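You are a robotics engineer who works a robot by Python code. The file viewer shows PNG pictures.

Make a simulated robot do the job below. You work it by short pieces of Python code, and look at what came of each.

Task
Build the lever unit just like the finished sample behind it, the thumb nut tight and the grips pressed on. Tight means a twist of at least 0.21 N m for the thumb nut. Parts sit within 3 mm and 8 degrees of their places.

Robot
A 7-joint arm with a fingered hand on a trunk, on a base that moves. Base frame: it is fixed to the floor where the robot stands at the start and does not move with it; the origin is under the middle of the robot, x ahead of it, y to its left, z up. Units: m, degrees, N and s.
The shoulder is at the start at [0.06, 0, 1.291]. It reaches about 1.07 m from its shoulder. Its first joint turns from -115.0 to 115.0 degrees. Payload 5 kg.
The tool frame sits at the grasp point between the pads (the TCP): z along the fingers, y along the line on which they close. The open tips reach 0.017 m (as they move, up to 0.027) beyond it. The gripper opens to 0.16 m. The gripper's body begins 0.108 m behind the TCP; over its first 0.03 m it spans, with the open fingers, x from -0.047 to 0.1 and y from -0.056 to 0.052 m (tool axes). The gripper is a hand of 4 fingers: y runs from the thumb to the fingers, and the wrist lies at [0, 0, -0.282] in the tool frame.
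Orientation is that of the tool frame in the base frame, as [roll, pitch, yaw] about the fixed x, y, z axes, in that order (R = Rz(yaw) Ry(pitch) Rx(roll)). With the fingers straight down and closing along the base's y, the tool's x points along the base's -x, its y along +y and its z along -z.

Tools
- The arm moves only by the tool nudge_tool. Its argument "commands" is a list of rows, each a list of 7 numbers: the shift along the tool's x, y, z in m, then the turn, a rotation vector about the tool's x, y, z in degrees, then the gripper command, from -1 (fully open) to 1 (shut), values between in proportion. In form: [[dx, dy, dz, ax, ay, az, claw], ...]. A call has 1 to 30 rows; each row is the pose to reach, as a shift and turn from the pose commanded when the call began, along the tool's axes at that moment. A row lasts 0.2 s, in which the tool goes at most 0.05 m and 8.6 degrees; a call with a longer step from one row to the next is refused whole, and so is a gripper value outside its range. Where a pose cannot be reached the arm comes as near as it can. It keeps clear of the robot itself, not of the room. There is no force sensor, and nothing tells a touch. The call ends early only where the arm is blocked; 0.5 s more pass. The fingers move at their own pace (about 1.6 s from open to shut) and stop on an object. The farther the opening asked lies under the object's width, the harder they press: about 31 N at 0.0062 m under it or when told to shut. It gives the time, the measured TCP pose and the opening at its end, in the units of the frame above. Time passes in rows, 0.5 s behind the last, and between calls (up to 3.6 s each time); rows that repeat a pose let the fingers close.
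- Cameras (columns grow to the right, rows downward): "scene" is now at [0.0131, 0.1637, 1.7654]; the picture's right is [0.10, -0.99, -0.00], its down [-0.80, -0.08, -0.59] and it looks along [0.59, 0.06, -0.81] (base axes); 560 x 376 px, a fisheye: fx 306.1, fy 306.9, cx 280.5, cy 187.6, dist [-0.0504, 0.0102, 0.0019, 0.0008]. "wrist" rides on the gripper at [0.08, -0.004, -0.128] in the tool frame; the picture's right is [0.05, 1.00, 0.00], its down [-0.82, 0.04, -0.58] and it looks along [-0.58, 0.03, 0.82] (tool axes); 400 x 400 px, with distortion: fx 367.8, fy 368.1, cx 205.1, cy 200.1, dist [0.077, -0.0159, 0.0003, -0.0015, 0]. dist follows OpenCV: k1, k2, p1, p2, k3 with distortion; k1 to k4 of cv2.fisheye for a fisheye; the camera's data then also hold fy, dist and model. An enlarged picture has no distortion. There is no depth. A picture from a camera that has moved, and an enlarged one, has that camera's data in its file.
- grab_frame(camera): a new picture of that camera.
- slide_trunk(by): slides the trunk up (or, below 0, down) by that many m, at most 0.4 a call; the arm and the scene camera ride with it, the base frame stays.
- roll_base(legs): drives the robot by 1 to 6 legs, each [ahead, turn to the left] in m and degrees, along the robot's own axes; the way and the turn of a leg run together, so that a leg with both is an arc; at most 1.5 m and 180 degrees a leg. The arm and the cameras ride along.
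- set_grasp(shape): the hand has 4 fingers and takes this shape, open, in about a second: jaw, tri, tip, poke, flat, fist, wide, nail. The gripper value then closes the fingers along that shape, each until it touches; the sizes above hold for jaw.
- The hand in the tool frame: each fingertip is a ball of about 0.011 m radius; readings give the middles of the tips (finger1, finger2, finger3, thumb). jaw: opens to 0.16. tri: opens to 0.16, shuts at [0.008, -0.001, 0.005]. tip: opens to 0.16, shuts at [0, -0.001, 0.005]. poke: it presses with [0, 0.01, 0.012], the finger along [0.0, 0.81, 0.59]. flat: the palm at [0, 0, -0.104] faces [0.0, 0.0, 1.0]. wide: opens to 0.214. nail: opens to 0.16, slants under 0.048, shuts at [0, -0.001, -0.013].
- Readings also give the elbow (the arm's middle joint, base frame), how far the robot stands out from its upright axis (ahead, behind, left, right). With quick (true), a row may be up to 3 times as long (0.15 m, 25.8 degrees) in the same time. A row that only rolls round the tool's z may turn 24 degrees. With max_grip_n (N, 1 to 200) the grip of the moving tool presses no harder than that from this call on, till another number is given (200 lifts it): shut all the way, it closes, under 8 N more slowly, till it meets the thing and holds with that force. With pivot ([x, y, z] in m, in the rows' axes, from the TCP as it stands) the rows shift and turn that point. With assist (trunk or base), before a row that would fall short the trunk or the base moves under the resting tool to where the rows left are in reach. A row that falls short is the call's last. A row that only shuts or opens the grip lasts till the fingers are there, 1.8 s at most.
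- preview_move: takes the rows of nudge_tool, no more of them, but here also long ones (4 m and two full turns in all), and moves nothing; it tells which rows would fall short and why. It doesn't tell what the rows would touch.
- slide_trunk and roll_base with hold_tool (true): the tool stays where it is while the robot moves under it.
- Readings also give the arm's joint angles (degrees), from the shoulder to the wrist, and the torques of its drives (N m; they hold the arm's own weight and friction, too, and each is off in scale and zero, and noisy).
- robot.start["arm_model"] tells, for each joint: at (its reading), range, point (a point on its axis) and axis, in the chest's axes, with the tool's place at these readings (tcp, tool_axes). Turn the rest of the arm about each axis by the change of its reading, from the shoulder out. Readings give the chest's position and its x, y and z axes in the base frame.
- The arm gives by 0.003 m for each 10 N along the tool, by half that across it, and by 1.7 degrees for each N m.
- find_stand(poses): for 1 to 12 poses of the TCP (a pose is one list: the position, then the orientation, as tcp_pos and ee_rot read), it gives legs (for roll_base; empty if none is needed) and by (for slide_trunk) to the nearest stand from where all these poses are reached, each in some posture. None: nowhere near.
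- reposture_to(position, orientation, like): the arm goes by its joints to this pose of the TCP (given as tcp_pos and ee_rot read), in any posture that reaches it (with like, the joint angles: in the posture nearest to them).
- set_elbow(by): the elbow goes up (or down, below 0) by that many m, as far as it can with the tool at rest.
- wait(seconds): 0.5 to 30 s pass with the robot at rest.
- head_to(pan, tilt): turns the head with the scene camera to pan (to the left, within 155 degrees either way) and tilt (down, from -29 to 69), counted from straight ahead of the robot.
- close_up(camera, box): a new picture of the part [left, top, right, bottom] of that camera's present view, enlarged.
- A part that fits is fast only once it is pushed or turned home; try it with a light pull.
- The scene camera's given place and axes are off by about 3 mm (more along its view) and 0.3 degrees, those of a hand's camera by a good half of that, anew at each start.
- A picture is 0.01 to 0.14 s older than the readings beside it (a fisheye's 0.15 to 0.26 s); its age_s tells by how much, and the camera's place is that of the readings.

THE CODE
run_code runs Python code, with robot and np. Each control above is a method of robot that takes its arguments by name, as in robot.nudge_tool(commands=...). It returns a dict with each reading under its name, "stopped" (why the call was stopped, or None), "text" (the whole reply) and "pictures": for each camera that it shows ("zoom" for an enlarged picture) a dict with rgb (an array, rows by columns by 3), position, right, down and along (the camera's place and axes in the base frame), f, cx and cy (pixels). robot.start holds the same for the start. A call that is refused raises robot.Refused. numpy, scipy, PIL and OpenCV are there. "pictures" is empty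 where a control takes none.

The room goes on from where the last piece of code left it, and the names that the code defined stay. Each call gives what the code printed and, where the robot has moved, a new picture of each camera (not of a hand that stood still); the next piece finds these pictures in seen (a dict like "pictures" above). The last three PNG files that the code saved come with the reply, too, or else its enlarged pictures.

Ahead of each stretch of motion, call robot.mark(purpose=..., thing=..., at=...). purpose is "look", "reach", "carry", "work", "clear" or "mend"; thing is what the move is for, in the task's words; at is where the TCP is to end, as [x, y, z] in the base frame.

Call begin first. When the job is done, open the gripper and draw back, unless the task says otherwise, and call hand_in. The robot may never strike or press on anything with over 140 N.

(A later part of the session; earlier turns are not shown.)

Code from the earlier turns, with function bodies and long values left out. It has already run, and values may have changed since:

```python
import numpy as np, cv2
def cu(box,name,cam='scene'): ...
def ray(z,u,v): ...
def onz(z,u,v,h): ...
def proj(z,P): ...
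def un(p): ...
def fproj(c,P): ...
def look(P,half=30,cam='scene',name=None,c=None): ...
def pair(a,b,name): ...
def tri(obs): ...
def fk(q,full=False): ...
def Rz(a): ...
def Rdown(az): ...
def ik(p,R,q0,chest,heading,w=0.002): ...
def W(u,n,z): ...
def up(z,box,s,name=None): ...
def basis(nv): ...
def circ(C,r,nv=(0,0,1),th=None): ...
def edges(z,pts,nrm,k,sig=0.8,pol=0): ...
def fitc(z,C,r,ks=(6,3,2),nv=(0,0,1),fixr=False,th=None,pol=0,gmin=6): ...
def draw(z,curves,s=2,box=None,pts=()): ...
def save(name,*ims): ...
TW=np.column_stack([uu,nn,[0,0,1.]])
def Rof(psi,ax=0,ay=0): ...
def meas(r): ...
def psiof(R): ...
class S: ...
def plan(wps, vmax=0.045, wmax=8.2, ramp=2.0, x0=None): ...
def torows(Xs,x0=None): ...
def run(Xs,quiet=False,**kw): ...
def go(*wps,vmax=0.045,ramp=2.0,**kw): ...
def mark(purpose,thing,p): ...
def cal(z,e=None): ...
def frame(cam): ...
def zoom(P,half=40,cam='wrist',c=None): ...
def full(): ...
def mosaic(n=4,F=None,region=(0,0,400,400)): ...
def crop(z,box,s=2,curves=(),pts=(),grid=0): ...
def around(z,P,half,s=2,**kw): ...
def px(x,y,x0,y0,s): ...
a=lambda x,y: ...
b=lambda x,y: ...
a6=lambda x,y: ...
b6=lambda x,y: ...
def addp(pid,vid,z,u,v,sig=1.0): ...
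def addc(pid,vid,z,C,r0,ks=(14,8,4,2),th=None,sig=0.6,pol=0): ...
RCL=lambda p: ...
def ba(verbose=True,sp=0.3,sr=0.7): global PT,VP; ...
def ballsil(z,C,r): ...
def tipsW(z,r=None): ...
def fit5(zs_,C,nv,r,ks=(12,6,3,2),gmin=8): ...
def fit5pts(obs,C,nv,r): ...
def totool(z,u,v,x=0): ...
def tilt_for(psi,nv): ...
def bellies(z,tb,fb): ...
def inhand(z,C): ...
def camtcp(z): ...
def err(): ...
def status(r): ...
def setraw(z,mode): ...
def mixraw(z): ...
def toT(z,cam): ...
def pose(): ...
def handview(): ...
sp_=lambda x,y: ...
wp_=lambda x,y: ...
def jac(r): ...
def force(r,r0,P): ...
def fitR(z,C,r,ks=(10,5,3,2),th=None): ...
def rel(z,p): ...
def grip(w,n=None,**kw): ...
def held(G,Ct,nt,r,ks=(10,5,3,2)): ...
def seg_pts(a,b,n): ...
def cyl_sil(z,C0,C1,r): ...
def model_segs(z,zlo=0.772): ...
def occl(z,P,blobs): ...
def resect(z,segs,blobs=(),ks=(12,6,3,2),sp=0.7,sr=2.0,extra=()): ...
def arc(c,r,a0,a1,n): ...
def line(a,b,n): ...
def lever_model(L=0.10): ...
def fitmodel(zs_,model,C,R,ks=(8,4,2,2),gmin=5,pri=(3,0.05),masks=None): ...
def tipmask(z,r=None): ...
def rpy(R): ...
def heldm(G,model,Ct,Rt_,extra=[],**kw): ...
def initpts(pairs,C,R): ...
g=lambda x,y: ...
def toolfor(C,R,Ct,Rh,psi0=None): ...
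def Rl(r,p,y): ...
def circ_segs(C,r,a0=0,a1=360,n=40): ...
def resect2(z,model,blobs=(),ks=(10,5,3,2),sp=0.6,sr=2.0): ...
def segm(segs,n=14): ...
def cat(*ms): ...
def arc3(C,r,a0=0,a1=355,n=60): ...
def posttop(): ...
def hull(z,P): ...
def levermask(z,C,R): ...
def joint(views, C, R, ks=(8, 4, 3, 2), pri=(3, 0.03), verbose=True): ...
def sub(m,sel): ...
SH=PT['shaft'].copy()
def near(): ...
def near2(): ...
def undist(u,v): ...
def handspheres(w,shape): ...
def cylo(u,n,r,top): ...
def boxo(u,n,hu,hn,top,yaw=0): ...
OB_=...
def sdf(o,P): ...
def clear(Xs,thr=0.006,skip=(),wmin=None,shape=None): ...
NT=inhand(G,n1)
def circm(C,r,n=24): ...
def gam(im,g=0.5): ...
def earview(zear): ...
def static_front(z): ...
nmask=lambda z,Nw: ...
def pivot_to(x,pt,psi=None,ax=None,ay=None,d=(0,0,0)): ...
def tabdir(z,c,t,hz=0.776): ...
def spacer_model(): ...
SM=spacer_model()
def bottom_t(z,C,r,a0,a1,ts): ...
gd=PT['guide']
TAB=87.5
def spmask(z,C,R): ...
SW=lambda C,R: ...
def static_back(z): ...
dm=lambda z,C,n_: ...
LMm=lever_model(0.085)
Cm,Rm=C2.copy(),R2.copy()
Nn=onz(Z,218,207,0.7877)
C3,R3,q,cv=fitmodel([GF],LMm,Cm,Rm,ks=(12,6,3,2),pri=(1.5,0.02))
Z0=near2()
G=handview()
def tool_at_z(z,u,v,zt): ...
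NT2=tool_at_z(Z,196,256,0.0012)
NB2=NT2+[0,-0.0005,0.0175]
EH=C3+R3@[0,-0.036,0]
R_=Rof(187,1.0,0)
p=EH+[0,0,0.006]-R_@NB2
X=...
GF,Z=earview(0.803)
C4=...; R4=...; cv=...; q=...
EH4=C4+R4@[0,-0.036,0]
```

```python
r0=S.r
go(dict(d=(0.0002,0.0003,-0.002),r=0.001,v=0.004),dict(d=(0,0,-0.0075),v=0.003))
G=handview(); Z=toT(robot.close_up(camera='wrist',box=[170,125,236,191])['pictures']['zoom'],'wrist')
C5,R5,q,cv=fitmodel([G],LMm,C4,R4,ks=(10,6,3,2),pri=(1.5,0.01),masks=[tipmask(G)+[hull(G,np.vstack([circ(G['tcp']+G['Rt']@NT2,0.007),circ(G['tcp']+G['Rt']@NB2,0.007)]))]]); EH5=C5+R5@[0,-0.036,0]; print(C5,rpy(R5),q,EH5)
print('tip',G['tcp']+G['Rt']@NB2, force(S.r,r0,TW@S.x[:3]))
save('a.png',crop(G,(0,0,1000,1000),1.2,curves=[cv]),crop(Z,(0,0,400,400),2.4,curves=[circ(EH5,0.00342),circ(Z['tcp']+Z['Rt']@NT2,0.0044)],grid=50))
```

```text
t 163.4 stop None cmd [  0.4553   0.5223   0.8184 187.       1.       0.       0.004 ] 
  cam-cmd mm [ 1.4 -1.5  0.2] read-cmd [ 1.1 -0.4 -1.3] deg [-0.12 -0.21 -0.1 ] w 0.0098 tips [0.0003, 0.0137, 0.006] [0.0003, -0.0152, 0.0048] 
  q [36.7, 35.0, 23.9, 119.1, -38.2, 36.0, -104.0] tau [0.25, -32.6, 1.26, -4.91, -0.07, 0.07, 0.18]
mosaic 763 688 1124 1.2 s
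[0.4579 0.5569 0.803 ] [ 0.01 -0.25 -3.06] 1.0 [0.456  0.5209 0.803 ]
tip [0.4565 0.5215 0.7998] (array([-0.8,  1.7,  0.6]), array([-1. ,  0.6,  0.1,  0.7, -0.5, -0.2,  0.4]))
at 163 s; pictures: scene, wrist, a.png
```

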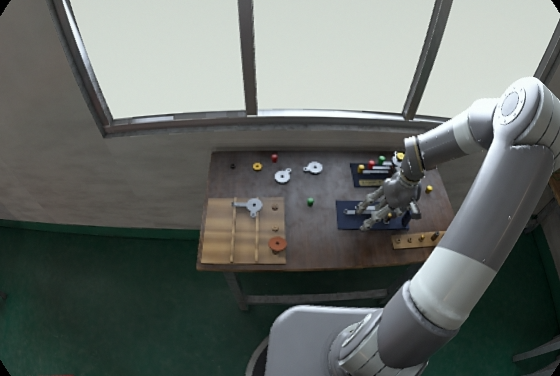

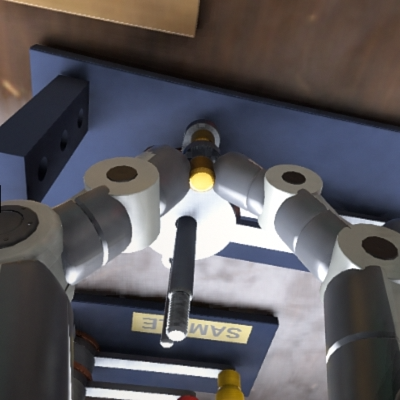

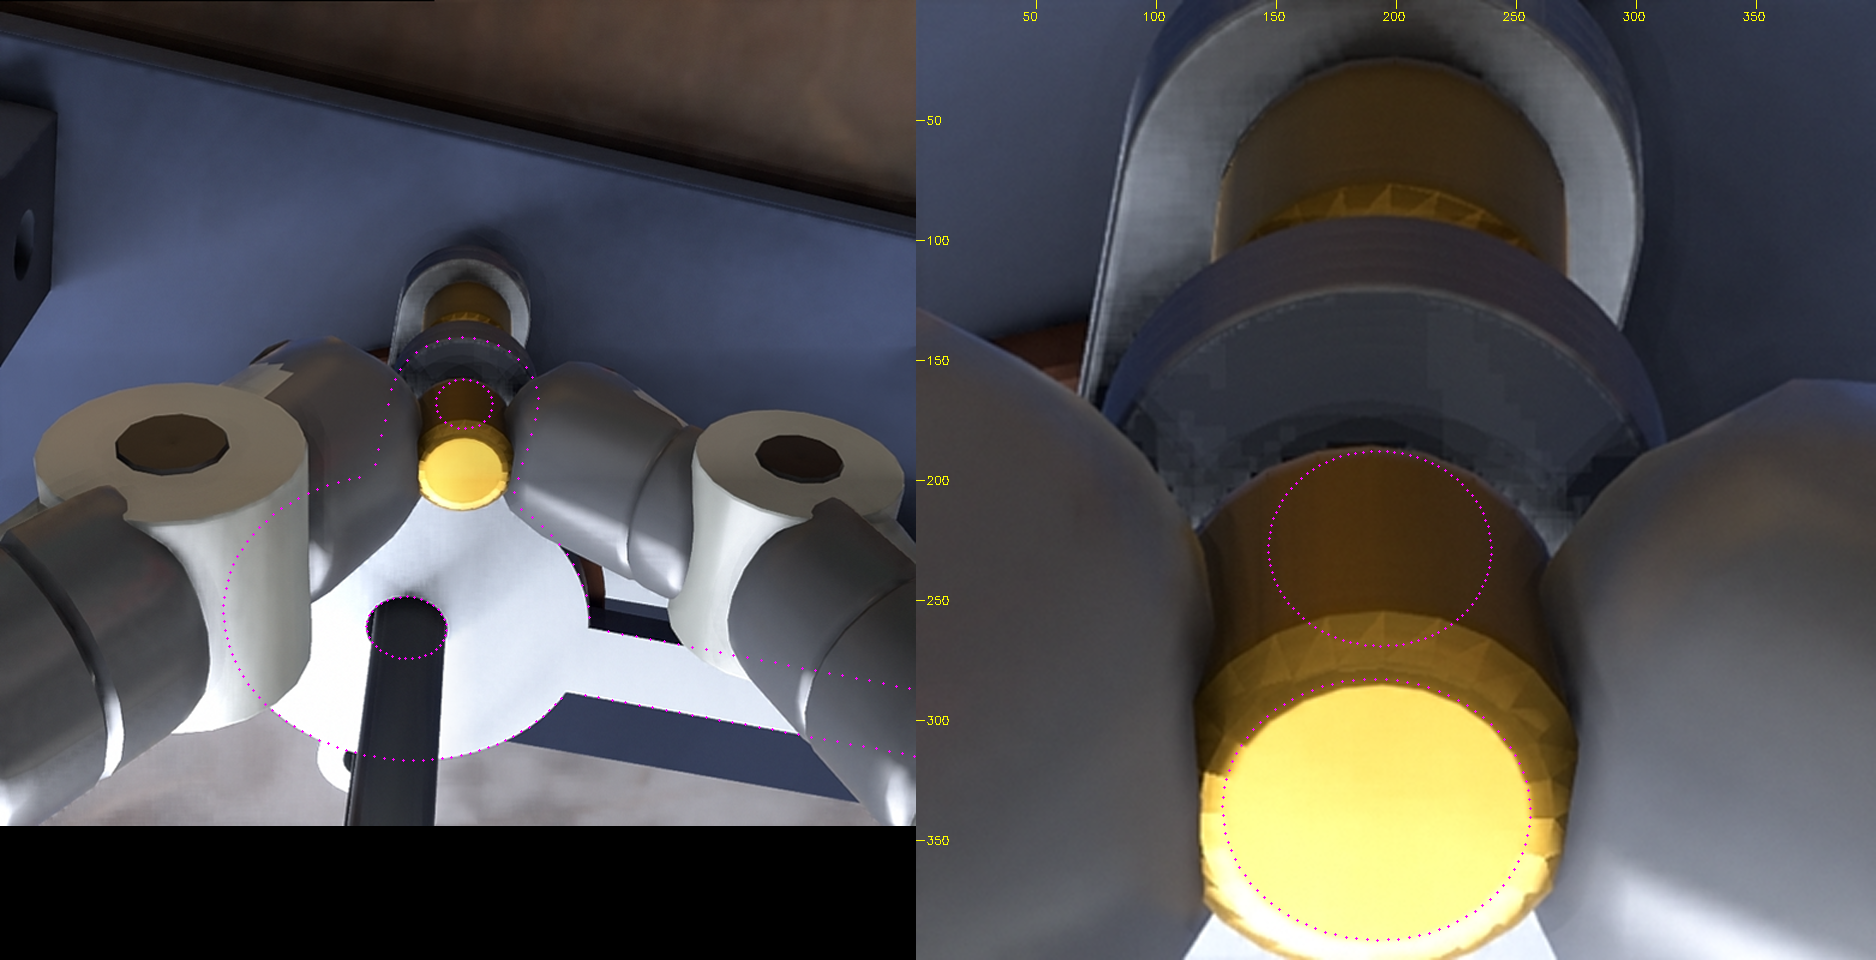

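```python
y=S.x.copy(); y[:3]+=[-0.0003,-0.0003,-0.001]; z_=y.copy(); z_[6]=0.02
run([y,z_])
G=handview(); Z=toT(robot.close_up(camera='wrist',box=[170,125,236,191])['pictures']['zoom'],'wrist')
C5,R5,q,cv=fitmodel([G],LMm,C4,R4,ks=(10,6,3,2),pri=(1.5,0.01),masks=[tipmask(G)+[hull(G,np.vstack([circ(G['tcp']+G['Rt']@NT2,0.007),circ(G['tcp']+G['Rt']@NB2,0.007)]))]]); EH5=C5+R5@[0,-0.036,0]; print(C5,rpy(R5),q,EH5)
save('a.png',crop(G,(0,0,1000,1000),1.2,curves=[cv]),crop(Z,(0,0,400,400),2.4,curves=[circ(EH5,0.006),circ(EH5+[0,0,0.011],0.0044)],grid=50))
```

```text
t 164.8 stop None cmd [  0.455    0.522    0.8174 187.       1.       0.       0.02  ] 
  cam-cmd mm [ 1.2 -0.5  1.5] read-cmd [ 0.6 -0.9 -1.1] deg [-0.06 -0.23 -0.1 ] w 0.02 tips [0.0001, 0.0197, 0.006] [0.0002, -0.022, 0.0042] 
  q [36.5, 35.1, 23.9, 119.1, -38.3, 35.9, -103.8] tau [0.21, -33.38, 1.94, -5.84, -0.01, 0.13, 0.07]
mosaic 763 688 1124 1.2 s
[0.4583 0.5573 0.8031] [-0.   -0.15 -3.11] 0.9736842105263158 [0.4564 0.5214 0.8031]
at 165 s; pictures: scene, wrist, a.png
```

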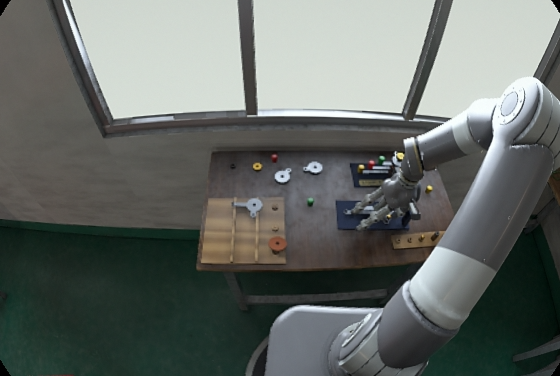

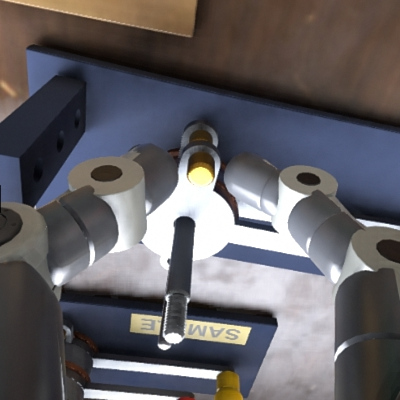

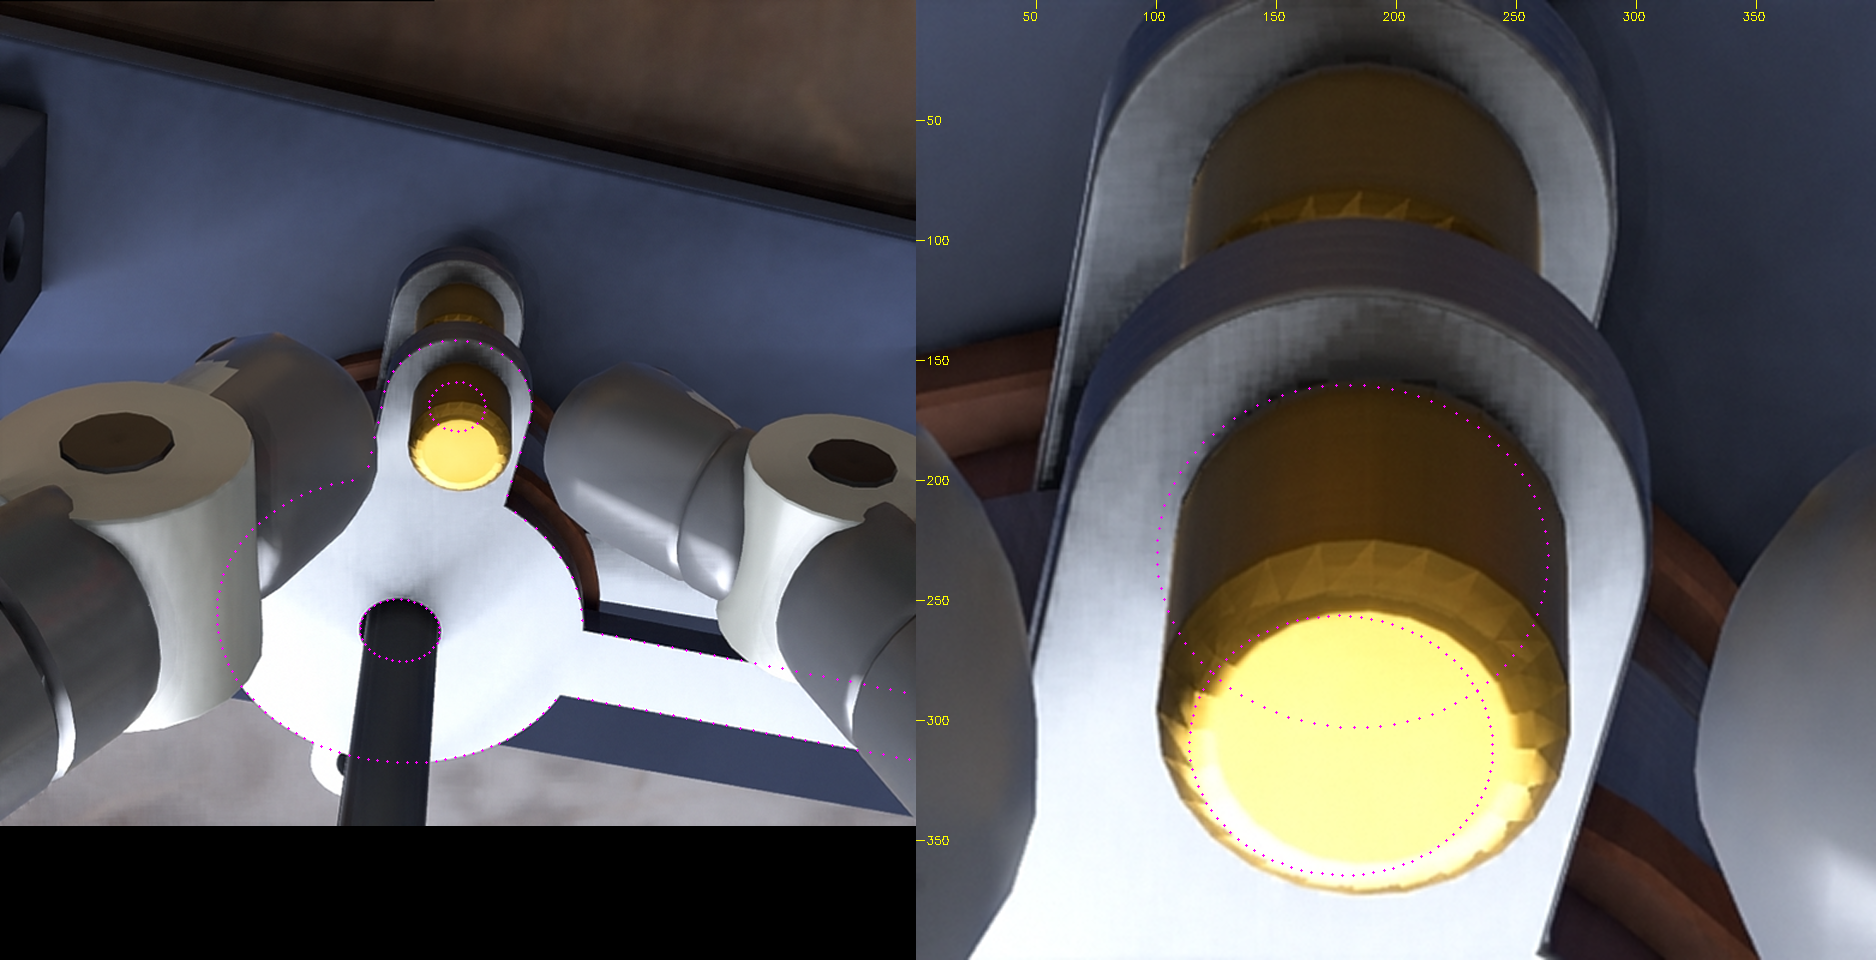

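```python
for i,(x,r) in enumerate(S.log):
    if 0.035<x[6]<0.07: print(i,x.round(4),r['width'],np.round(r['fingertips'],3).tolist())
sc=frame('scene')
zs={k:zoom(np.array(P),24,'scene',sc) for k,P in dict(a=(0.126,0.7076,0.775),b=(0.0,0.755,0.775),c=(0.2414,0.7484,0.775)).items()}
save('a.png',*[crop(zs[k],(0,0,2000,2000),1.2,grid=50) for k in 'abc'])
print([ (k,OB_[k]) for k in ('nut','red','sp1','sp2','green')])
```

```text
2 [  0.0965   0.4397   0.835  225.       0.       0.       0.068 ] 0.0682 [[0.03, 0.123, -0.015], [0.0, 0.044, 0.006], [-0.03, 0.124, -0.016], [0.0, -0.047, 0.004]]
3 [  0.1005   0.4351   0.7847 225.       0.       0.       0.068 ] 0.0684 [[0.03, 0.123, -0.015], [0.0, 0.045, 0.006], [-0.03, 0.124, -0.016], [0.0, -0.047, 0.004]]
5 [  0.1019   0.4346   0.7797 225.       0.       0.       0.064 ] 0.0603 [[0.03, 0.119, -0.009], [0.0, 0.034, 0.004], [-0.03, 0.118, -0.009], [-0.0, -0.046, 0.004]]
8 [  0.1197   0.4589   0.8129 162.      -6.9573  14.7061   0.066 ] 0.0648 [[0.03, 0.125, -0.015], [0.001, 0.043, 0.006], [-0.03, 0.124, -0.014], [-0.0, -0.045, 0.004]]
9 [  0.1154   0.4531   0.7832 162.      -2.3616  16.1847   0.066 ] 0.0649 [[0.03, 0.125, -0.015], [0.001, 0.043, 0.006], [-0.03, 0.124, -0.014], [-0.0, -0.045, 0.004]]
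10 [  0.1157   0.4526   0.782  162.      -2.3616  15.       0.047 ] 0.05 [[0.03, 0.105, -0.0], [0.0, 0.039, 0.005], [-0.03, 0.115, -0.007], [-0.001, -0.029, 0.003]]
11 [  0.1157   0.4526   0.782  162.      -2.3616  15.       0.064 ] 0.0654 [[0.03, 0.123, -0.014], [0.0, 0.044, 0.005], [-0.03, 0.124, -0.014], [-0.0, -0.044, 0.004]]
12 [ 0.1003  0.588   0.82   42.     -2.      0.      0.066 ] 0.0651 [[0.03, 0.124, -0.015], [0.0, 0.044, 0.007], [-0.03, 0.124, -0.014], [-0.0, -0.045, 0.004]]
13 [ 0.1016  0.5867  0.7882 42.      0.      0.      0.066 ] 0.0651 [[0.03, 0.124, -0.015], [0.0, 0.044, 0.007], [-0.03, 0.124, -0.014], [-0.0, -0.045, 0.004]]
14 [ 0.1016  0.5867  0.7882 42.      0.      0.      0.047 ] 0.0485 [[0.03, 0.109, -0.002], [-0.0, 0.034, 0.005], [-0.029, 0.113, -0.006], [-0.0, -0.036, 0.004]]
15 [ 0.1016  0.5867  0.8002 42.      0.      0.      0.047 ] 0.0484 [[0.03, 0.107, -0.001], [-0.0, 0.034, 0.005], [-0.029, 0.097, 0.004], [-0.0, -0.036, 0.004]]
16 [ 0.4581  0.5577  0.884  24.      0.      0.      0.047 ] 0.0484 [[0.03, 0.099, 0.002], [-0.0, 0.034, 0.005], [-0.03, 0.099, 0.003], [-0.0, -0.036, 0.004]]
17 [ 0.4581  0.5584  0.7912 24.      0.      0.      0.047 ] 0.0484 [[0.03, 0.099, 0.002], [-0.0, 0.034, 0.005], [-0.03, 0.099, 0.003], [-0.0, -0.036, 0.004]]
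18 [ 0.4581  0.5584  0.7912 24.      0.      0.      0.062 ] 0.0613 [[0.029, 0.125, -0.016], [-0.0, 0.04, 0.005], [-0.03, 0.117, -0.008], [0.0, -0.044, 0.004]]
19 [ 0.0342  0.5201  0.82   33.      0.      0.      0.062 ] 0.0614 [[0.031, 0.124, -0.015], [0.0, 0.042, 0.007], [-0.03, 0.121, -0.012], [0.0, -0.044, 0.004]]
20 [ 0.0363  0.5215  0.79   33.      0.      0.      0.062 ] 0.0614 [[0.031, 0.124, -0.015], [0.0, 0.042, 0.007], [-0.03, 0.119, -0.01], [0.0, -0.044, 0.004]]
21 [ 0.0356  0.5203  0.7897 33.     -1.5     0.      0.042 ] 0.0451 [[0.03, 0.113, -0.004], [0.0, 0.031, 0.006], [-0.03, 0.112, -0.006], [0.001, -0.035, 0.003]]
22 [ 0.0356  0.5203  0.8047 33.     -1.5     0.      0.042 ] 0.0417 [[0.031, 0.124, -0.013], [-0.0, 0.031, 0.006], [-0.031, 0.124, -0.015], [0.001, -0.033, 0.004]]
23 [-0.002  0.519  0.835 90.     0.     0.     0.042] 0.0423 [[0.03, 0.125, -0.015], [-0.0, 0.031, 0.006], [-0.03, 0.125, -0.015], [0.0, -0.034, 0.003]]
24 [-0.002  0.519  0.835 90.     0.     0.     0.056] 0.0559 [[0.03, 0.125, -0.015], [-0.0, 0.037, -0.005], [-0.03, 0.122, -0.014], [0.0, -0.039, -0.007]]
44 [  0.2317   0.4509   0.815  231.       0.       0.       0.062 ] 0.061 [[0.03, 0.124, -0.015], [-0.0, 0.041, 0.006], [-0.029, 0.125, -0.015], [0.0, -0.043, 0.004]]
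45 [  0.2293   0.4516   0.7803 231.       0.       0.       0.062 ] 0.0611 [[0.03, 0.124, -0.015], [-0.0, 0.041, 0.006], [-0.029, 0.125, -0.015], [0.0, -0.043, 0.004]]
46 [  0.2293   0.4516   0.7803 231.       0.       0.       0.041 ] 0.0451 [[0.03, 0.11, -0.003], [0.001, 0.03, 0.006], [-0.03, 0.11, -0.003], [0.0, -0.035, 0.004]]
47 [  0.2293   0.4516   0.7903 231.       0.       0.       0.041 ] 0.0451 [[0.03, 0.099, 0.003], [0.001, 0.03, 0.006], [-0.03, 0.1, 0.004], [0.0, -0.035, 0.004]]
48 [  0.4563   0.5603   0.8906 195.4148   0.1406  -0.4946   0.041 ] 0.0448 [[0.03, 0.099, 0.003], [0.001, 0.03, 0.006], [-0.03, 0.1, 0.004], [0.0, -0.035, 0.004]]
49 [  0.4558   0.5601   0.8701 195.4148   0.1406  -0.4946   0.041 ] 0.0448 [[0.03, 0.099, 0.003], [0.001, 0.03, 0.006], [-0.03, 0.1, 0.004], [0.0, -0.035, 0.004]]
50 [  0.4559   0.5595   0.8025 195.4148   0.1406  -0.4946   0.041 ] 0.045 [[0.03, 0.099, 0.003], [0.001, 0.03, 0.006], [-0.03, 0.1, 0.004], [0.0, -0.035, 0.004]]
51 [  0.4559   0.5595   0.8025 195.4148   0.1406  -0.4946   0.06  ] 0.0597 [[0.03, 0.125, -0.015], [0.0, 0.04, 0.005], [-0.031, 0.124, -0.014], [-0.0, -0.042, 0.003]]
52 [ 0.1016  0.5117  0.82   43.      0.      0.      0.066 ] 0.0649 [[0.03, 0.125, -0.014], [-0.0, 0.043, 0.006], [-0.031, 0.124, -0.014], [-0.0, -0.044, 0.004]]
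53 [ 0.1026  0.5107  0.7889 43.      0.      0.      0.066 ] 0.0649 [[0.03, 0.125, -0.014], [-0.0, 0.043, 0.006], [-0.031, 0.124, -0.014], [-0.0, -0.044, 0.004]]
54 [ 0.1026  0.5107  0.7889 43.      0.      0.      0.047 ] 0.0489 [[0.03, 0.109, -0.002], [-0.0, 0.033, 0.006], [-0.03, 0.109, -0.003], [-0.0, -0.036, 0.004]]
55 [ 0.1026  0.5107  0.8009 43.      0.      0.      0.047 ] 0.0479 [[0.03, 0.095, 0.005], [-0.0, 0.034, 0.006], [-0.03, 0.095, 0.005], [-0.0, -0.036, 0.004]]
56 [ 0.4588  0.5583  0.8842 24.      1.      0.      0.047 ] 0.0484 [[0.03, 0.094, 0.004], [-0.0, 0.034, 0.006], [-0.03, 0.095, 0.004], [-0.0, -0.036, 0.004]]
57 [ 0.4579  0.5592  0.8068 24.      1.      0.      0.047 ] 0.0484 [[0.03, 0.094, 0.004], [-0.0, 0.034, 0.006], [-0.03, 0.095, 0.004], [-0.0, -0.036, 0.004]]
58 [ 0.4579  0.5592  0.8068 24.      1.      0.      0.062 ] 0.0615 [[0.03, 0.12, -0.011], [0.001, 0.04, 0.007], [-0.029, 0.124, -0.014], [0.0, -0.043, 0.004]]
[('nut', ('c', array([0.039, 0.749]), 0.015, 0.778)), ('red', ('c', array([0.1  , 0.792]), 0.012, 0.793)), ('sp1', ('c', array([0.241, 0.749]), 0.025, 0.776)), ('sp2', ('c', array([0.125, 0.708]), 0.025, 0.776)), ('green', ('c', array([0.2195, 0.612 ]), 0.012, 0.793))]
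at 165 s; pictures: none, as the robot has not moved
```

```python
print([zs[k]['rgb'].shape for k in 'abc'])
save('c.png',*[crop(zs[k],(0,0,2000,2000),1.2,grid=50) for k in 'abc'])
import os; print(os.getcwd(),os.listdir('.'))
```

```text
[(560, 560, 3), (560, 560, 3), (560, 560, 3)]
/workdir/runs/start0 ['now.json', '.link', '.new', 'a.png', '.mark', 'c.png', '.shown', 'printed.txt', 'pics', 'b.png']
at 165 s; pictures: none, as the robot has not moved
```

View /workdir/runs/start0/c.png

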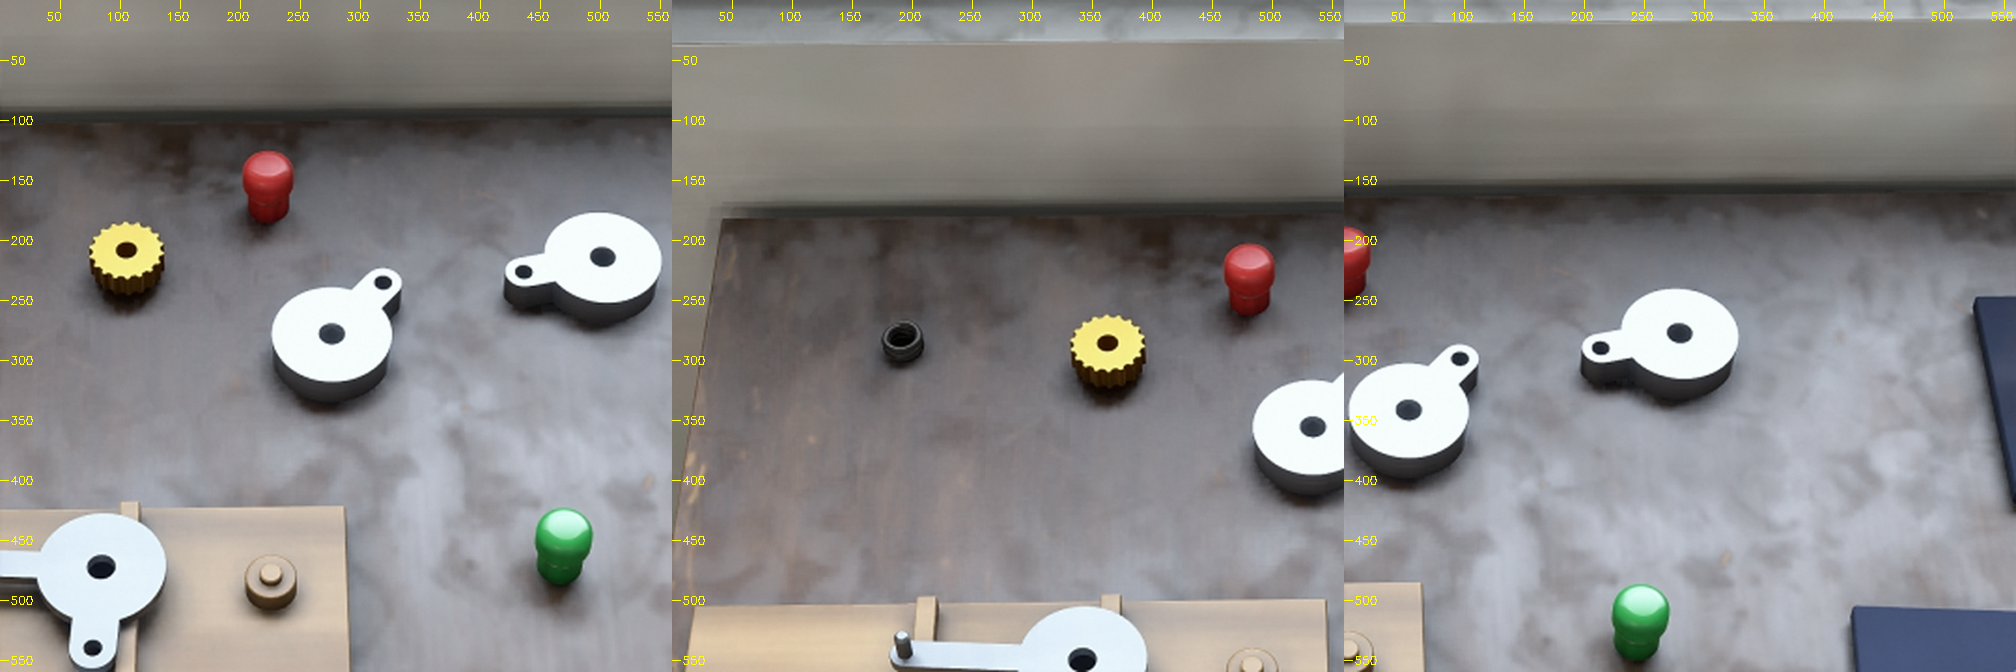

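```python
za=zs['a']
sp2c,q=fitR(za,onz(za,277,278,0.7755),0.025); print('sp2 R-fit',sp2c,q)
sp2c,rr,q=fitc(za,onz(za,277,278,0.7755),0.025); print(sp2c,rr,q)
tabh=onz(za,319,235,0.7755); print(tabh,np.degrees(np.arctan2(*(tabh-sp2c)[1::-1])))
nutc=onz(za,105.5,208,0.777); print('nut',nutc,onz(za,75,208,0.777),onz(za,137,208,0.777))
print('red base',onz(za,224,174,0.7615),'green base',onz(za,467,476,0.7615))
d=nutc-sp2c; print(np.degrees(np.arctan2(d[1],d[0])),np.linalg.norm(d))
print('spring',onz(zs['b'],192,280,0.772))
```

```text
sp2 R-fit [0.126  0.7093 0.7736] 0.9
[0.1259 0.7078 0.7755] 0.024941480068994697 0.9
[0.148  0.7352 0.7755] 51.165311861203236
nut [0.0395 0.752  0.777 ] [0.024  0.7521 0.777 ] [0.0556 0.752  0.777 ]
red base [0.0997 0.7883 0.7615] green base [0.2151 0.5992 0.7615]
152.89736474235386 0.09706065014015286
spring [-0.0488  0.7601  0.772 ]
at 165 s; pictures: none, as the robot has not moved
```

```python
OB_['nut']=cylo(nutc[0],nutc[1],0.016,0.778); OB_['red']=cylo(0.0997,0.7895,0.012,0.793); OB_['green']=cylo(0.2151,0.600,0.012,0.793)
OB_['n1']=cylo(0.4564,0.5215,0.006,0.814)
PS=153
hov=sp2c+0.002*np.array([np.cos(np.radians(51)),np.sin(np.radians(51)),0])+[0,0,0.037]
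X=plan([dict(z=0.85,n=0.519,r=0.02,v=0.03),dict(u=0.41,n=0.52,z=0.885,psi=185,ax=0,w=0.03,r=0.04),dict(u=0.16,n=0.68,z=0.86,psi=PS+3,w=0.062,r=0.04),dict(p=hov,psi=PS,v=0.025)])
clear(X,thr=0.008); print(len(X))
mark('reach','spacer',hov-[0,0,0.032])
run(X,max_grip_n=20)
G=mosaic(3)
Cs,Rs,q,cv=fitmodel([G],SM,sp2c,Rl(0,0,51),ks=(16,8,4,2),masks=[tipmask(G)],pri=(3,0.03)); print(Cs,rpy(Rs),q)
save('a.png',crop(G,(0,0,2000,2000),1.2,curves=[cv,circ(nutc,0.0158)]))
```

```text
clear: {'post': (np.float64(6.1), 't1', 0.0), 'stack': (np.float64(7.1), 't0', 0.0), 'n1': (np.float64(2.1), 't0', 0.0), 'ear': (np.float64(7.0), 't0', 0.0)} rows 14
14
t 168.1 stop None cmd [  0.1272   0.7094   0.8125 153.       0.       0.       0.062 ] 
  cam-cmd mm [ 1.2 -0.7  0.6] read-cmd [ 0.4  0.2 -1.1] deg [0.06 0.09 0.18] w 0.0609 tips [-0.0007, 0.0416, 0.0058] [0.0002, -0.0436, 0.0037] 
  q [-6.7, 52.0, 19.4, 83.8, -35.4, 55.6, -51.1] tau [1.0, -46.04, 2.31, -8.0, 0.04, -0.11, 0.15]
mosaic 1094 1105 1015 2.9 s
[0.1268 0.7064 0.7747] [-0.16  0.03 51.16] 0.9636363636363636
at 168 s; pictures: scene, wrist, a.png
```

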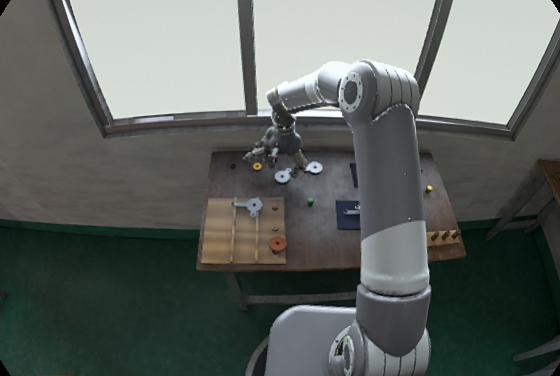

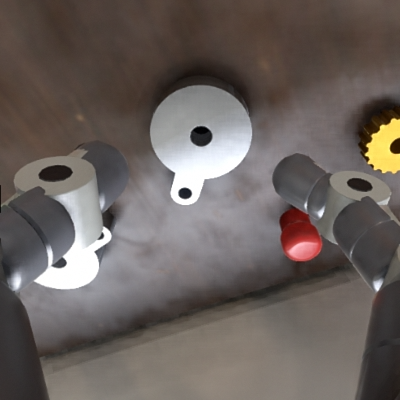

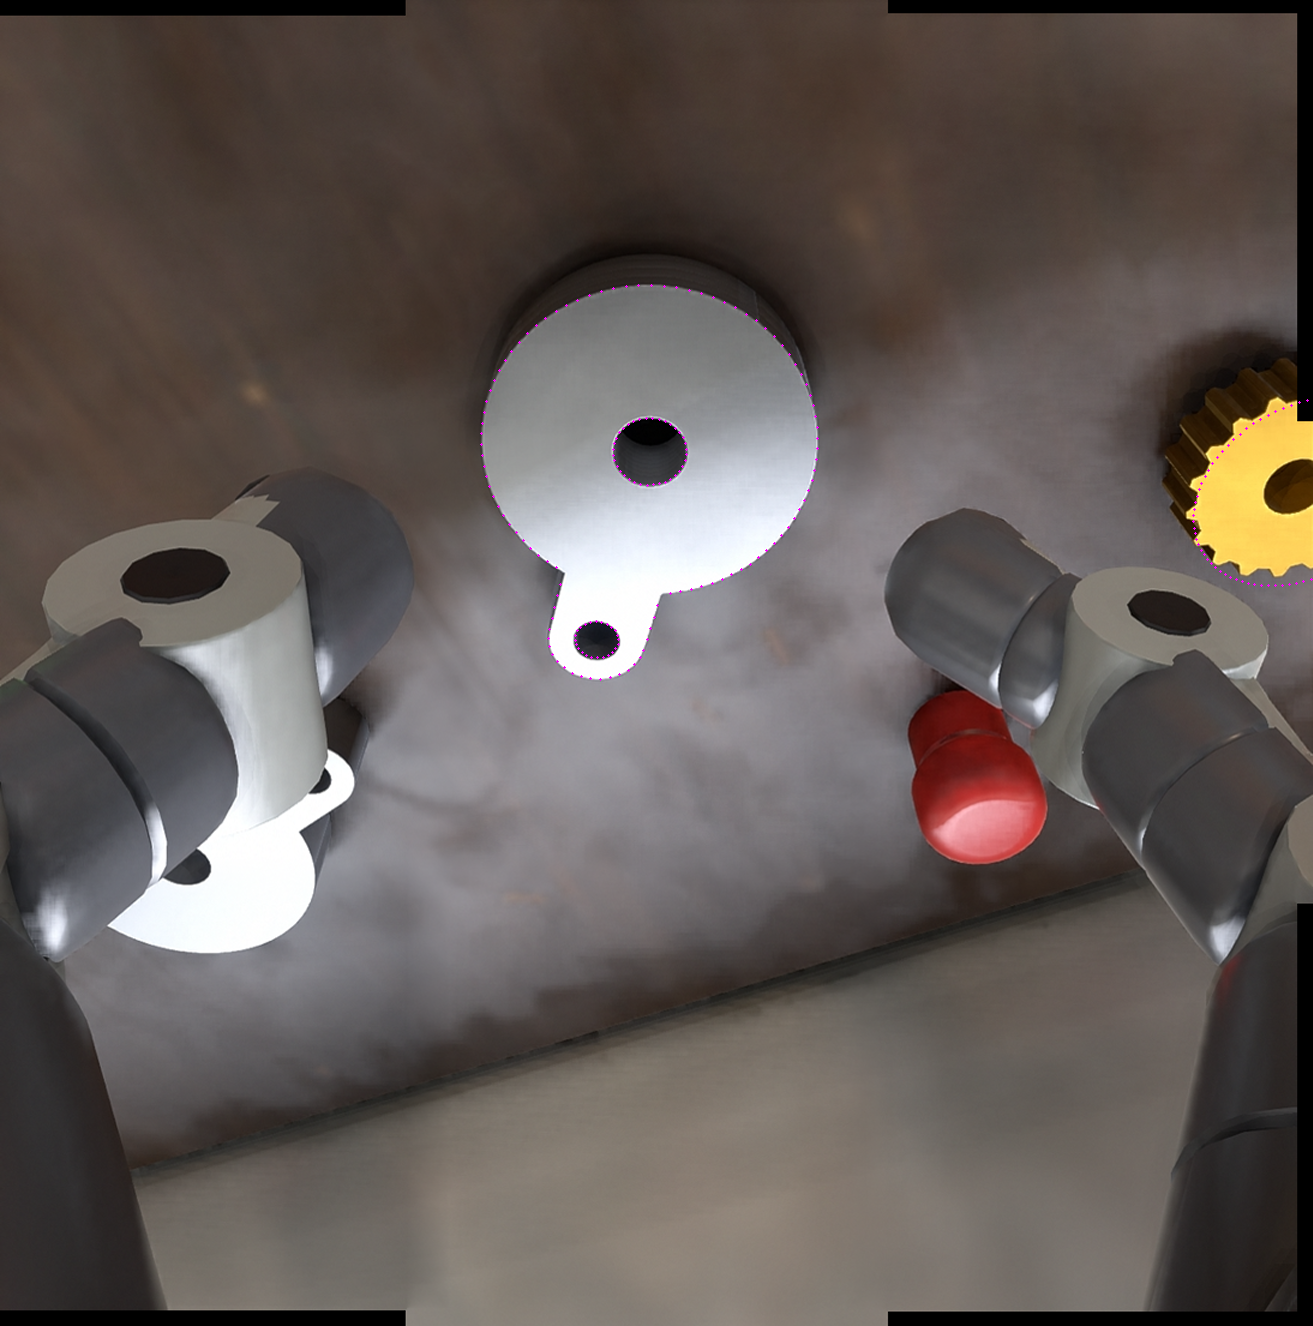

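```python
Gsp2=mosaic(4)
nut2=onz(G,1306/1.2,486/1.2,0.7765); print(nut2)
pt=Cs+Rs@[0.0018,0,0]+[0,0,0.0055]
d=nut2-pt; ang=np.degrees(np.arctan2(d[1],d[0])); print(ang,np.linalg.norm(d))
go(dict(p=rel(G,pt),psi=ang,v=0.014))
G=handview()
C,R,q,cv=fitmodel([G],SM,Cs,Rs,ks=(12,6,3,2),masks=[tipmask(G)],pri=(3,0.03)); print(C,rpy(R),q,inhand(G,C))
save('a.png',crop(G,(0,0,2000,2000),1.2,curves=[cv]))
```

```text
mosaic 1428 1443 1328 6.2 s
[0.0385 0.7509 0.7765]
154.23319267948142 0.09930976938065932
t 169.6 stop None cmd [  0.1273   0.7082   0.7799 154.2332   0.       0.       0.062 ] 
  cam-cmd mm [-1.7 -1.2 -0.4] read-cmd [ 1.  -0.5 -1.2] deg [-0.07  0.02  0.29] w 0.0609 tips [-0.0007, 0.0416, 0.0058] [0.0002, -0.0436, 0.0037] 
  q [-7.2, 55.1, 18.9, 83.5, -35.8, 52.5, -50.6] tau [1.11, -45.57, 2.36, -7.14, 0.08, -0.15, 0.13]
mosaic 763 688 1124 1.2 s
[0.1256 0.707  0.7744] [ 0.14 -0.15 51.14] 0.9455782312925171 [0.0009 0.0005 0.0053]
at 170 s; pictures: scene, wrist, a.png
```

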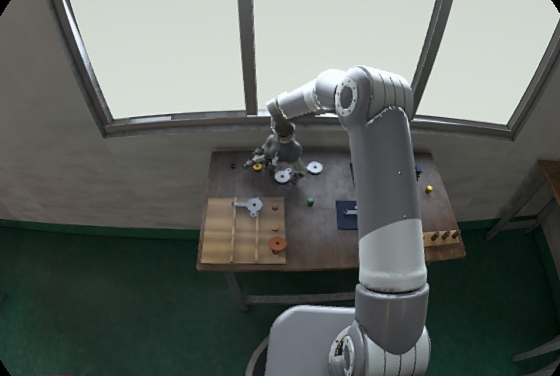

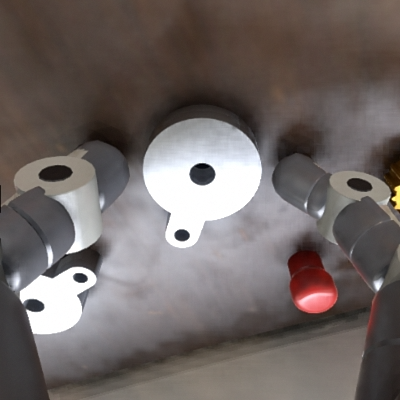

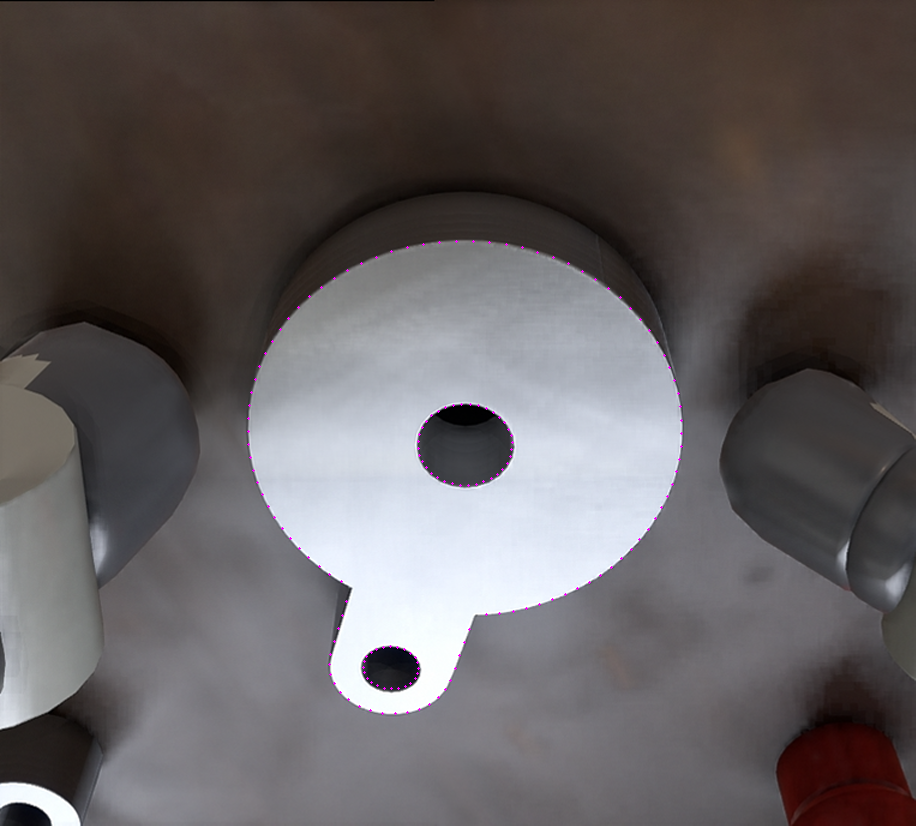

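```python
y=S.x.copy(); y[:3]+=Rof(*y[3:6])@[-0.0012,0,0]; z_=y.copy(); z_[6]=0.041
run([y,z_],max_grip_n=20,quiet=True)
print(S.r['width'],S.r['fingertips'])
if 0.043<S.r['width']<0.049:
    mark('carry','spacer',(SH[0],SH[1],0.825))
    go(dict(d=(0,0,0.014),v=0.01))
G=handview()
Ct,Rh,cv=heldm(G,SM,np.array([0.002,0,0.0053]),G['Rt'].T@Rl(0,0,51.1),ks=(16,8,4,2),pri=(3,0.06))
save('a.png',crop(G,(0,0,2000,2000),1.2,curves=[cv]))
```

```text
0.0461 [[0.0298, 0.1242, -0.0147], [0.0002, 0.0337, 0.0056], [-0.0302, 0.1236, -0.0151], [0.0004, -0.0364, 0.0041]]
t 171.7 stop None cmd [  0.1278   0.7092   0.7939 154.2332   0.       0.       0.041 ] 
  cam-cmd mm [-1.5  0.3 -0.3] read-cmd [-0.3  0.8 -1.3] deg [-0.09  0.04  0.25] w 0.0449 tips [0.0002, 0.0323, 0.0064] [-0.0002, -0.0343, 0.0038] 
  q [-7.0, 53.9, 19.2, 83.5, -35.7, 54.0, -51.4] tau [0.17, -45.76, 1.95, -8.2, 0.06, 0.08, 0.04]
mosaic 763 688 1124 1.2 s
in hand [0.0028 0.     0.0047] world [0.1259 0.7069 0.789 ] rpy [-0.08  0.21 51.89] q 0.92
at 172 s; pictures: scene, wrist, a.png
```

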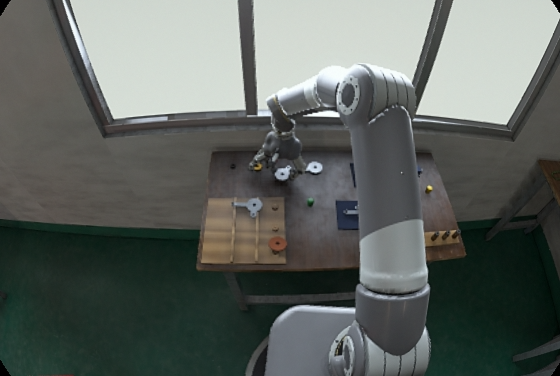

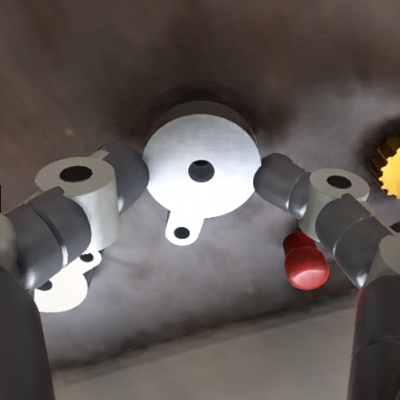

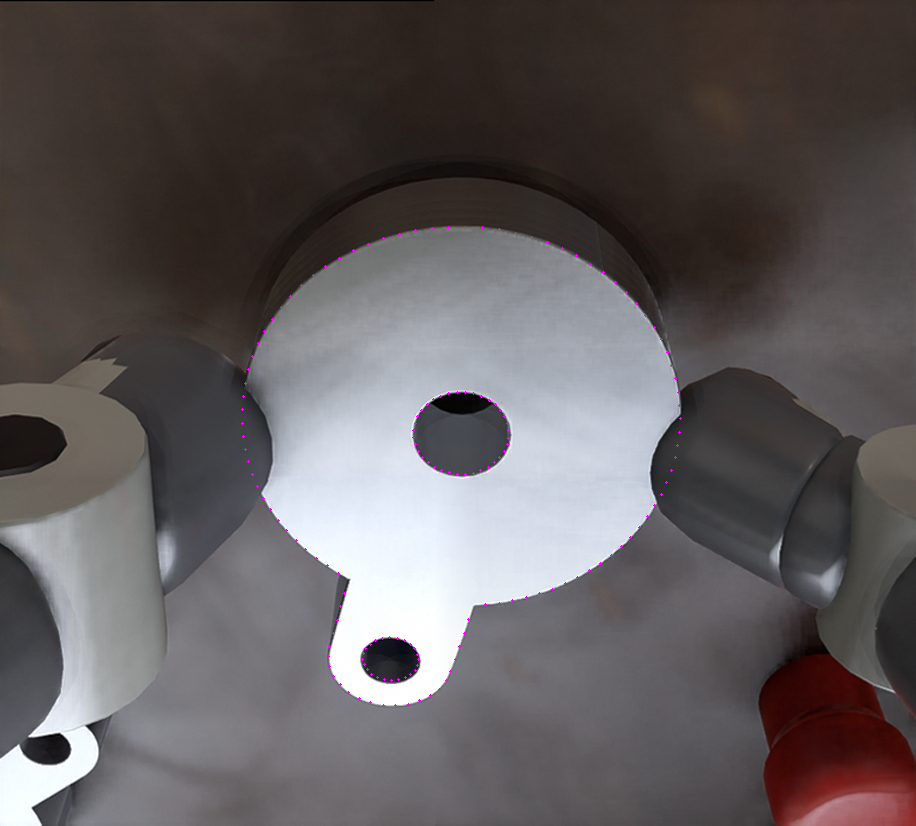

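```python
OB_.pop('sp2',None); S.sq=1
T=toolfor([SH[0],SH[1],0.886],Rl(0,0,TAB),Ct,Rh); print(T,TAB)
X=plan([dict(z=0.85,u=0.14,n=0.70,r=0.04,v=0.03),dict(p=T['p']+[-0.07,0.02,0.016],psi=T['psi']-5,ax=T['ax'],ay=T['ay'],r=0.04),dict(**T,v=0.022)],ramp=2.5)
clear(X,wmin=0.046); print(len(X))
run(X)
G=mosaic(3)
Ct,Rh,cv=heldm(G,SM,Ct,Rh,ks=(12,6,3,2),pri=(2,0.05))
save('a.png',crop(G,(0,0,2000,2000),1.2,curves=[cv,circ([SH[0],SH[1],0.866],0.004),circ([gd[0],gd[1],0.847],0.0025)],pts=[PT[k] for k in ('p++','p+-','p--','p-+')]))
```

```text
{'p': array([0.4576, 0.5606, 0.8907]), 'psi': np.float64(189.9658523240858), 'ax': np.float64(-0.03287370429539671), 'ay': np.float64(-0.17029876319922688)} 87.5
clear: {} rows 14
14
t 174.8 stop None cmd [  0.4576   0.5606   0.8907 189.9659  -0.0329  -0.1703   0.041 ] 
  cam-cmd mm [-0.6 -0.3 -0.1] read-cmd [ 1.  -0.5 -1.4] deg [-0.07  0.04  0.02] w 0.0449 tips [0.0002, 0.0323, 0.0064] [-0.0002, -0.0343, 0.0038] 
  q [39.8, 31.3, 29.8, 111.5, -35.3, 49.7, -116.4] tau [0.5, -34.27, 2.16, -7.07, 0.09, -0.03, 0.14]
mosaic 1094 1105 1015 3.3 s
in hand [0.0027 0.     0.0047] world [0.4578 0.5579 0.886 ] rpy [-0.37  0.03 87.49] q 0.93
at 175 s; pictures: scene, wrist, a.png
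```

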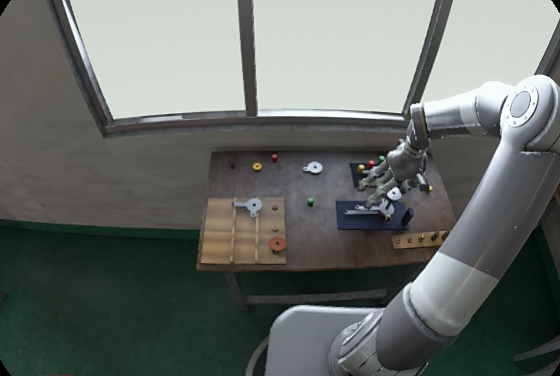

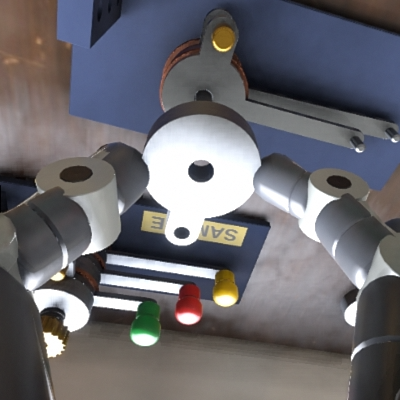

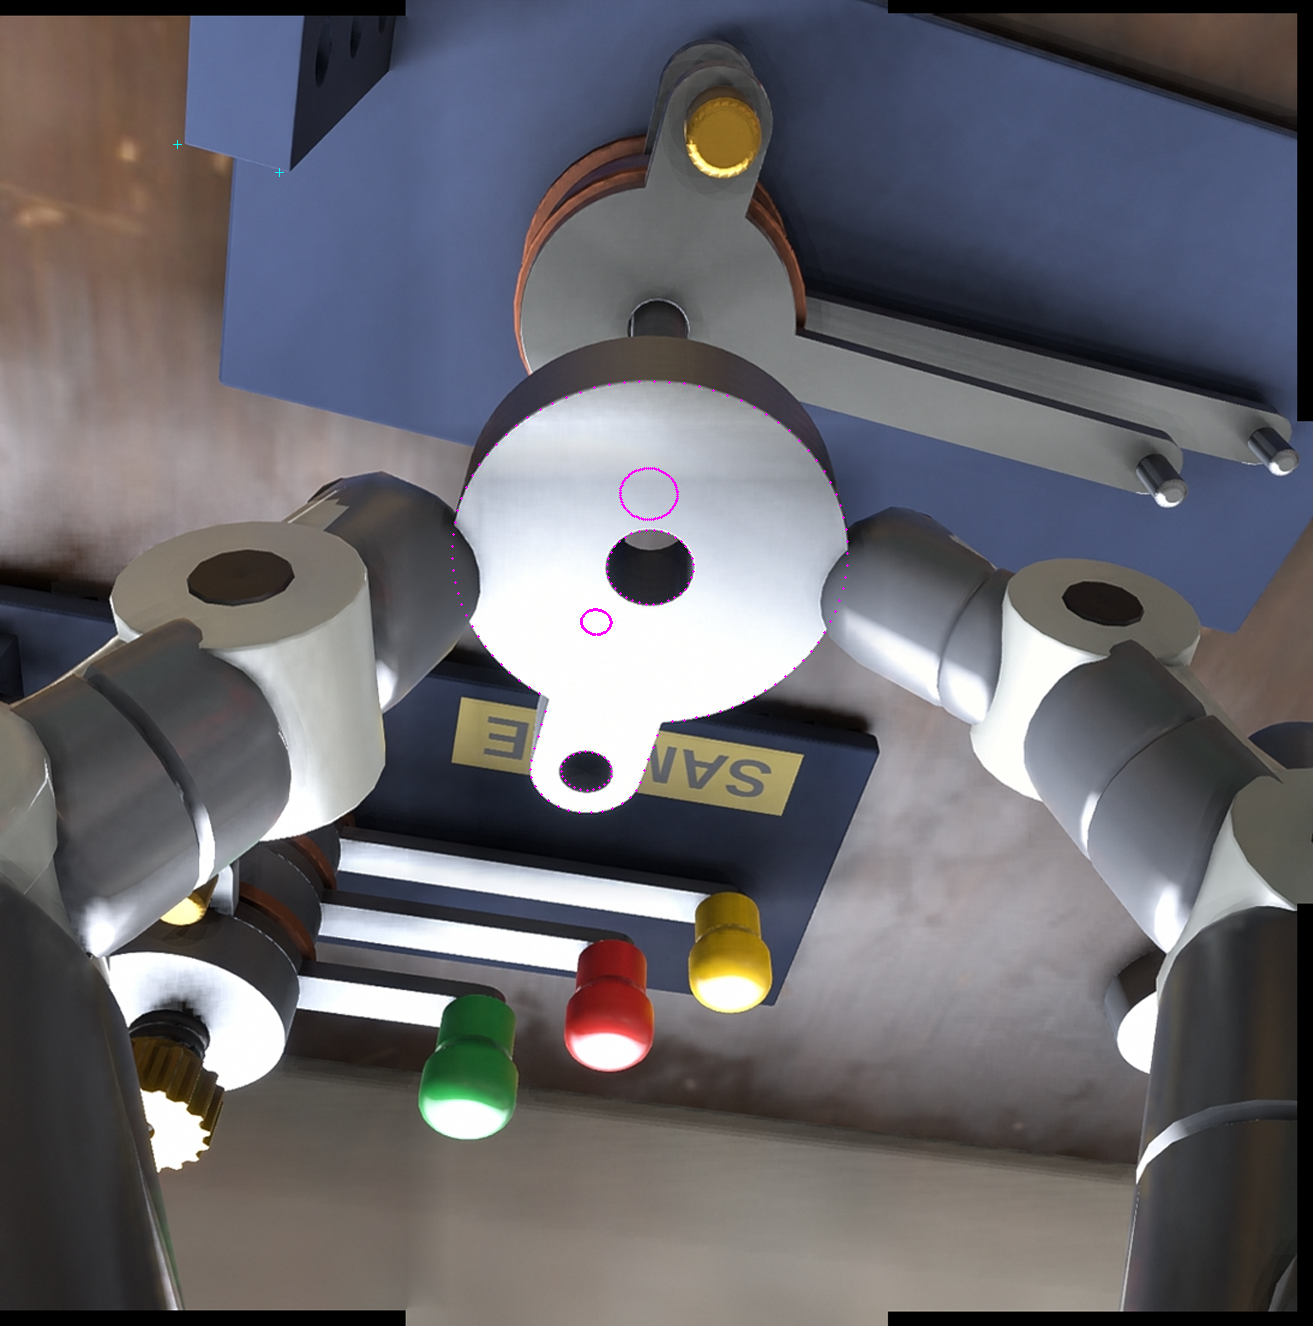

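```python
GF=mosaic(4); Gsp2h=GF
Cw,Rw=GF['tcp']+GF['Rt']@Ct,GF['Rt']@Rh
mk=tipmask(GF)+spmask(GF,Cw,Rw)+[hull(GF,np.vstack([circ(EH5,0.007),circ(EH5+[0,0,.012],0.007)]))]
C6,R6,q,cv=fitmodel([GF],LMm,C5,R5,ks=(12,6,3,2),pri=(1.5,0.01),masks=[mk]); print(C6,rpy(R6),q)
save('a.png',crop(GF,(100,0,1430,700),1.4,curves=[cv],pts=[[SH[0],SH[1],0.803]]))
```

```text
mosaic 1428 1443 1328 5.8 s
[0.4571 0.557  0.8034] [-0.06 -0.87 -3.3 ] 0.9536423841059603
at 175 s; pictures: a.png
```

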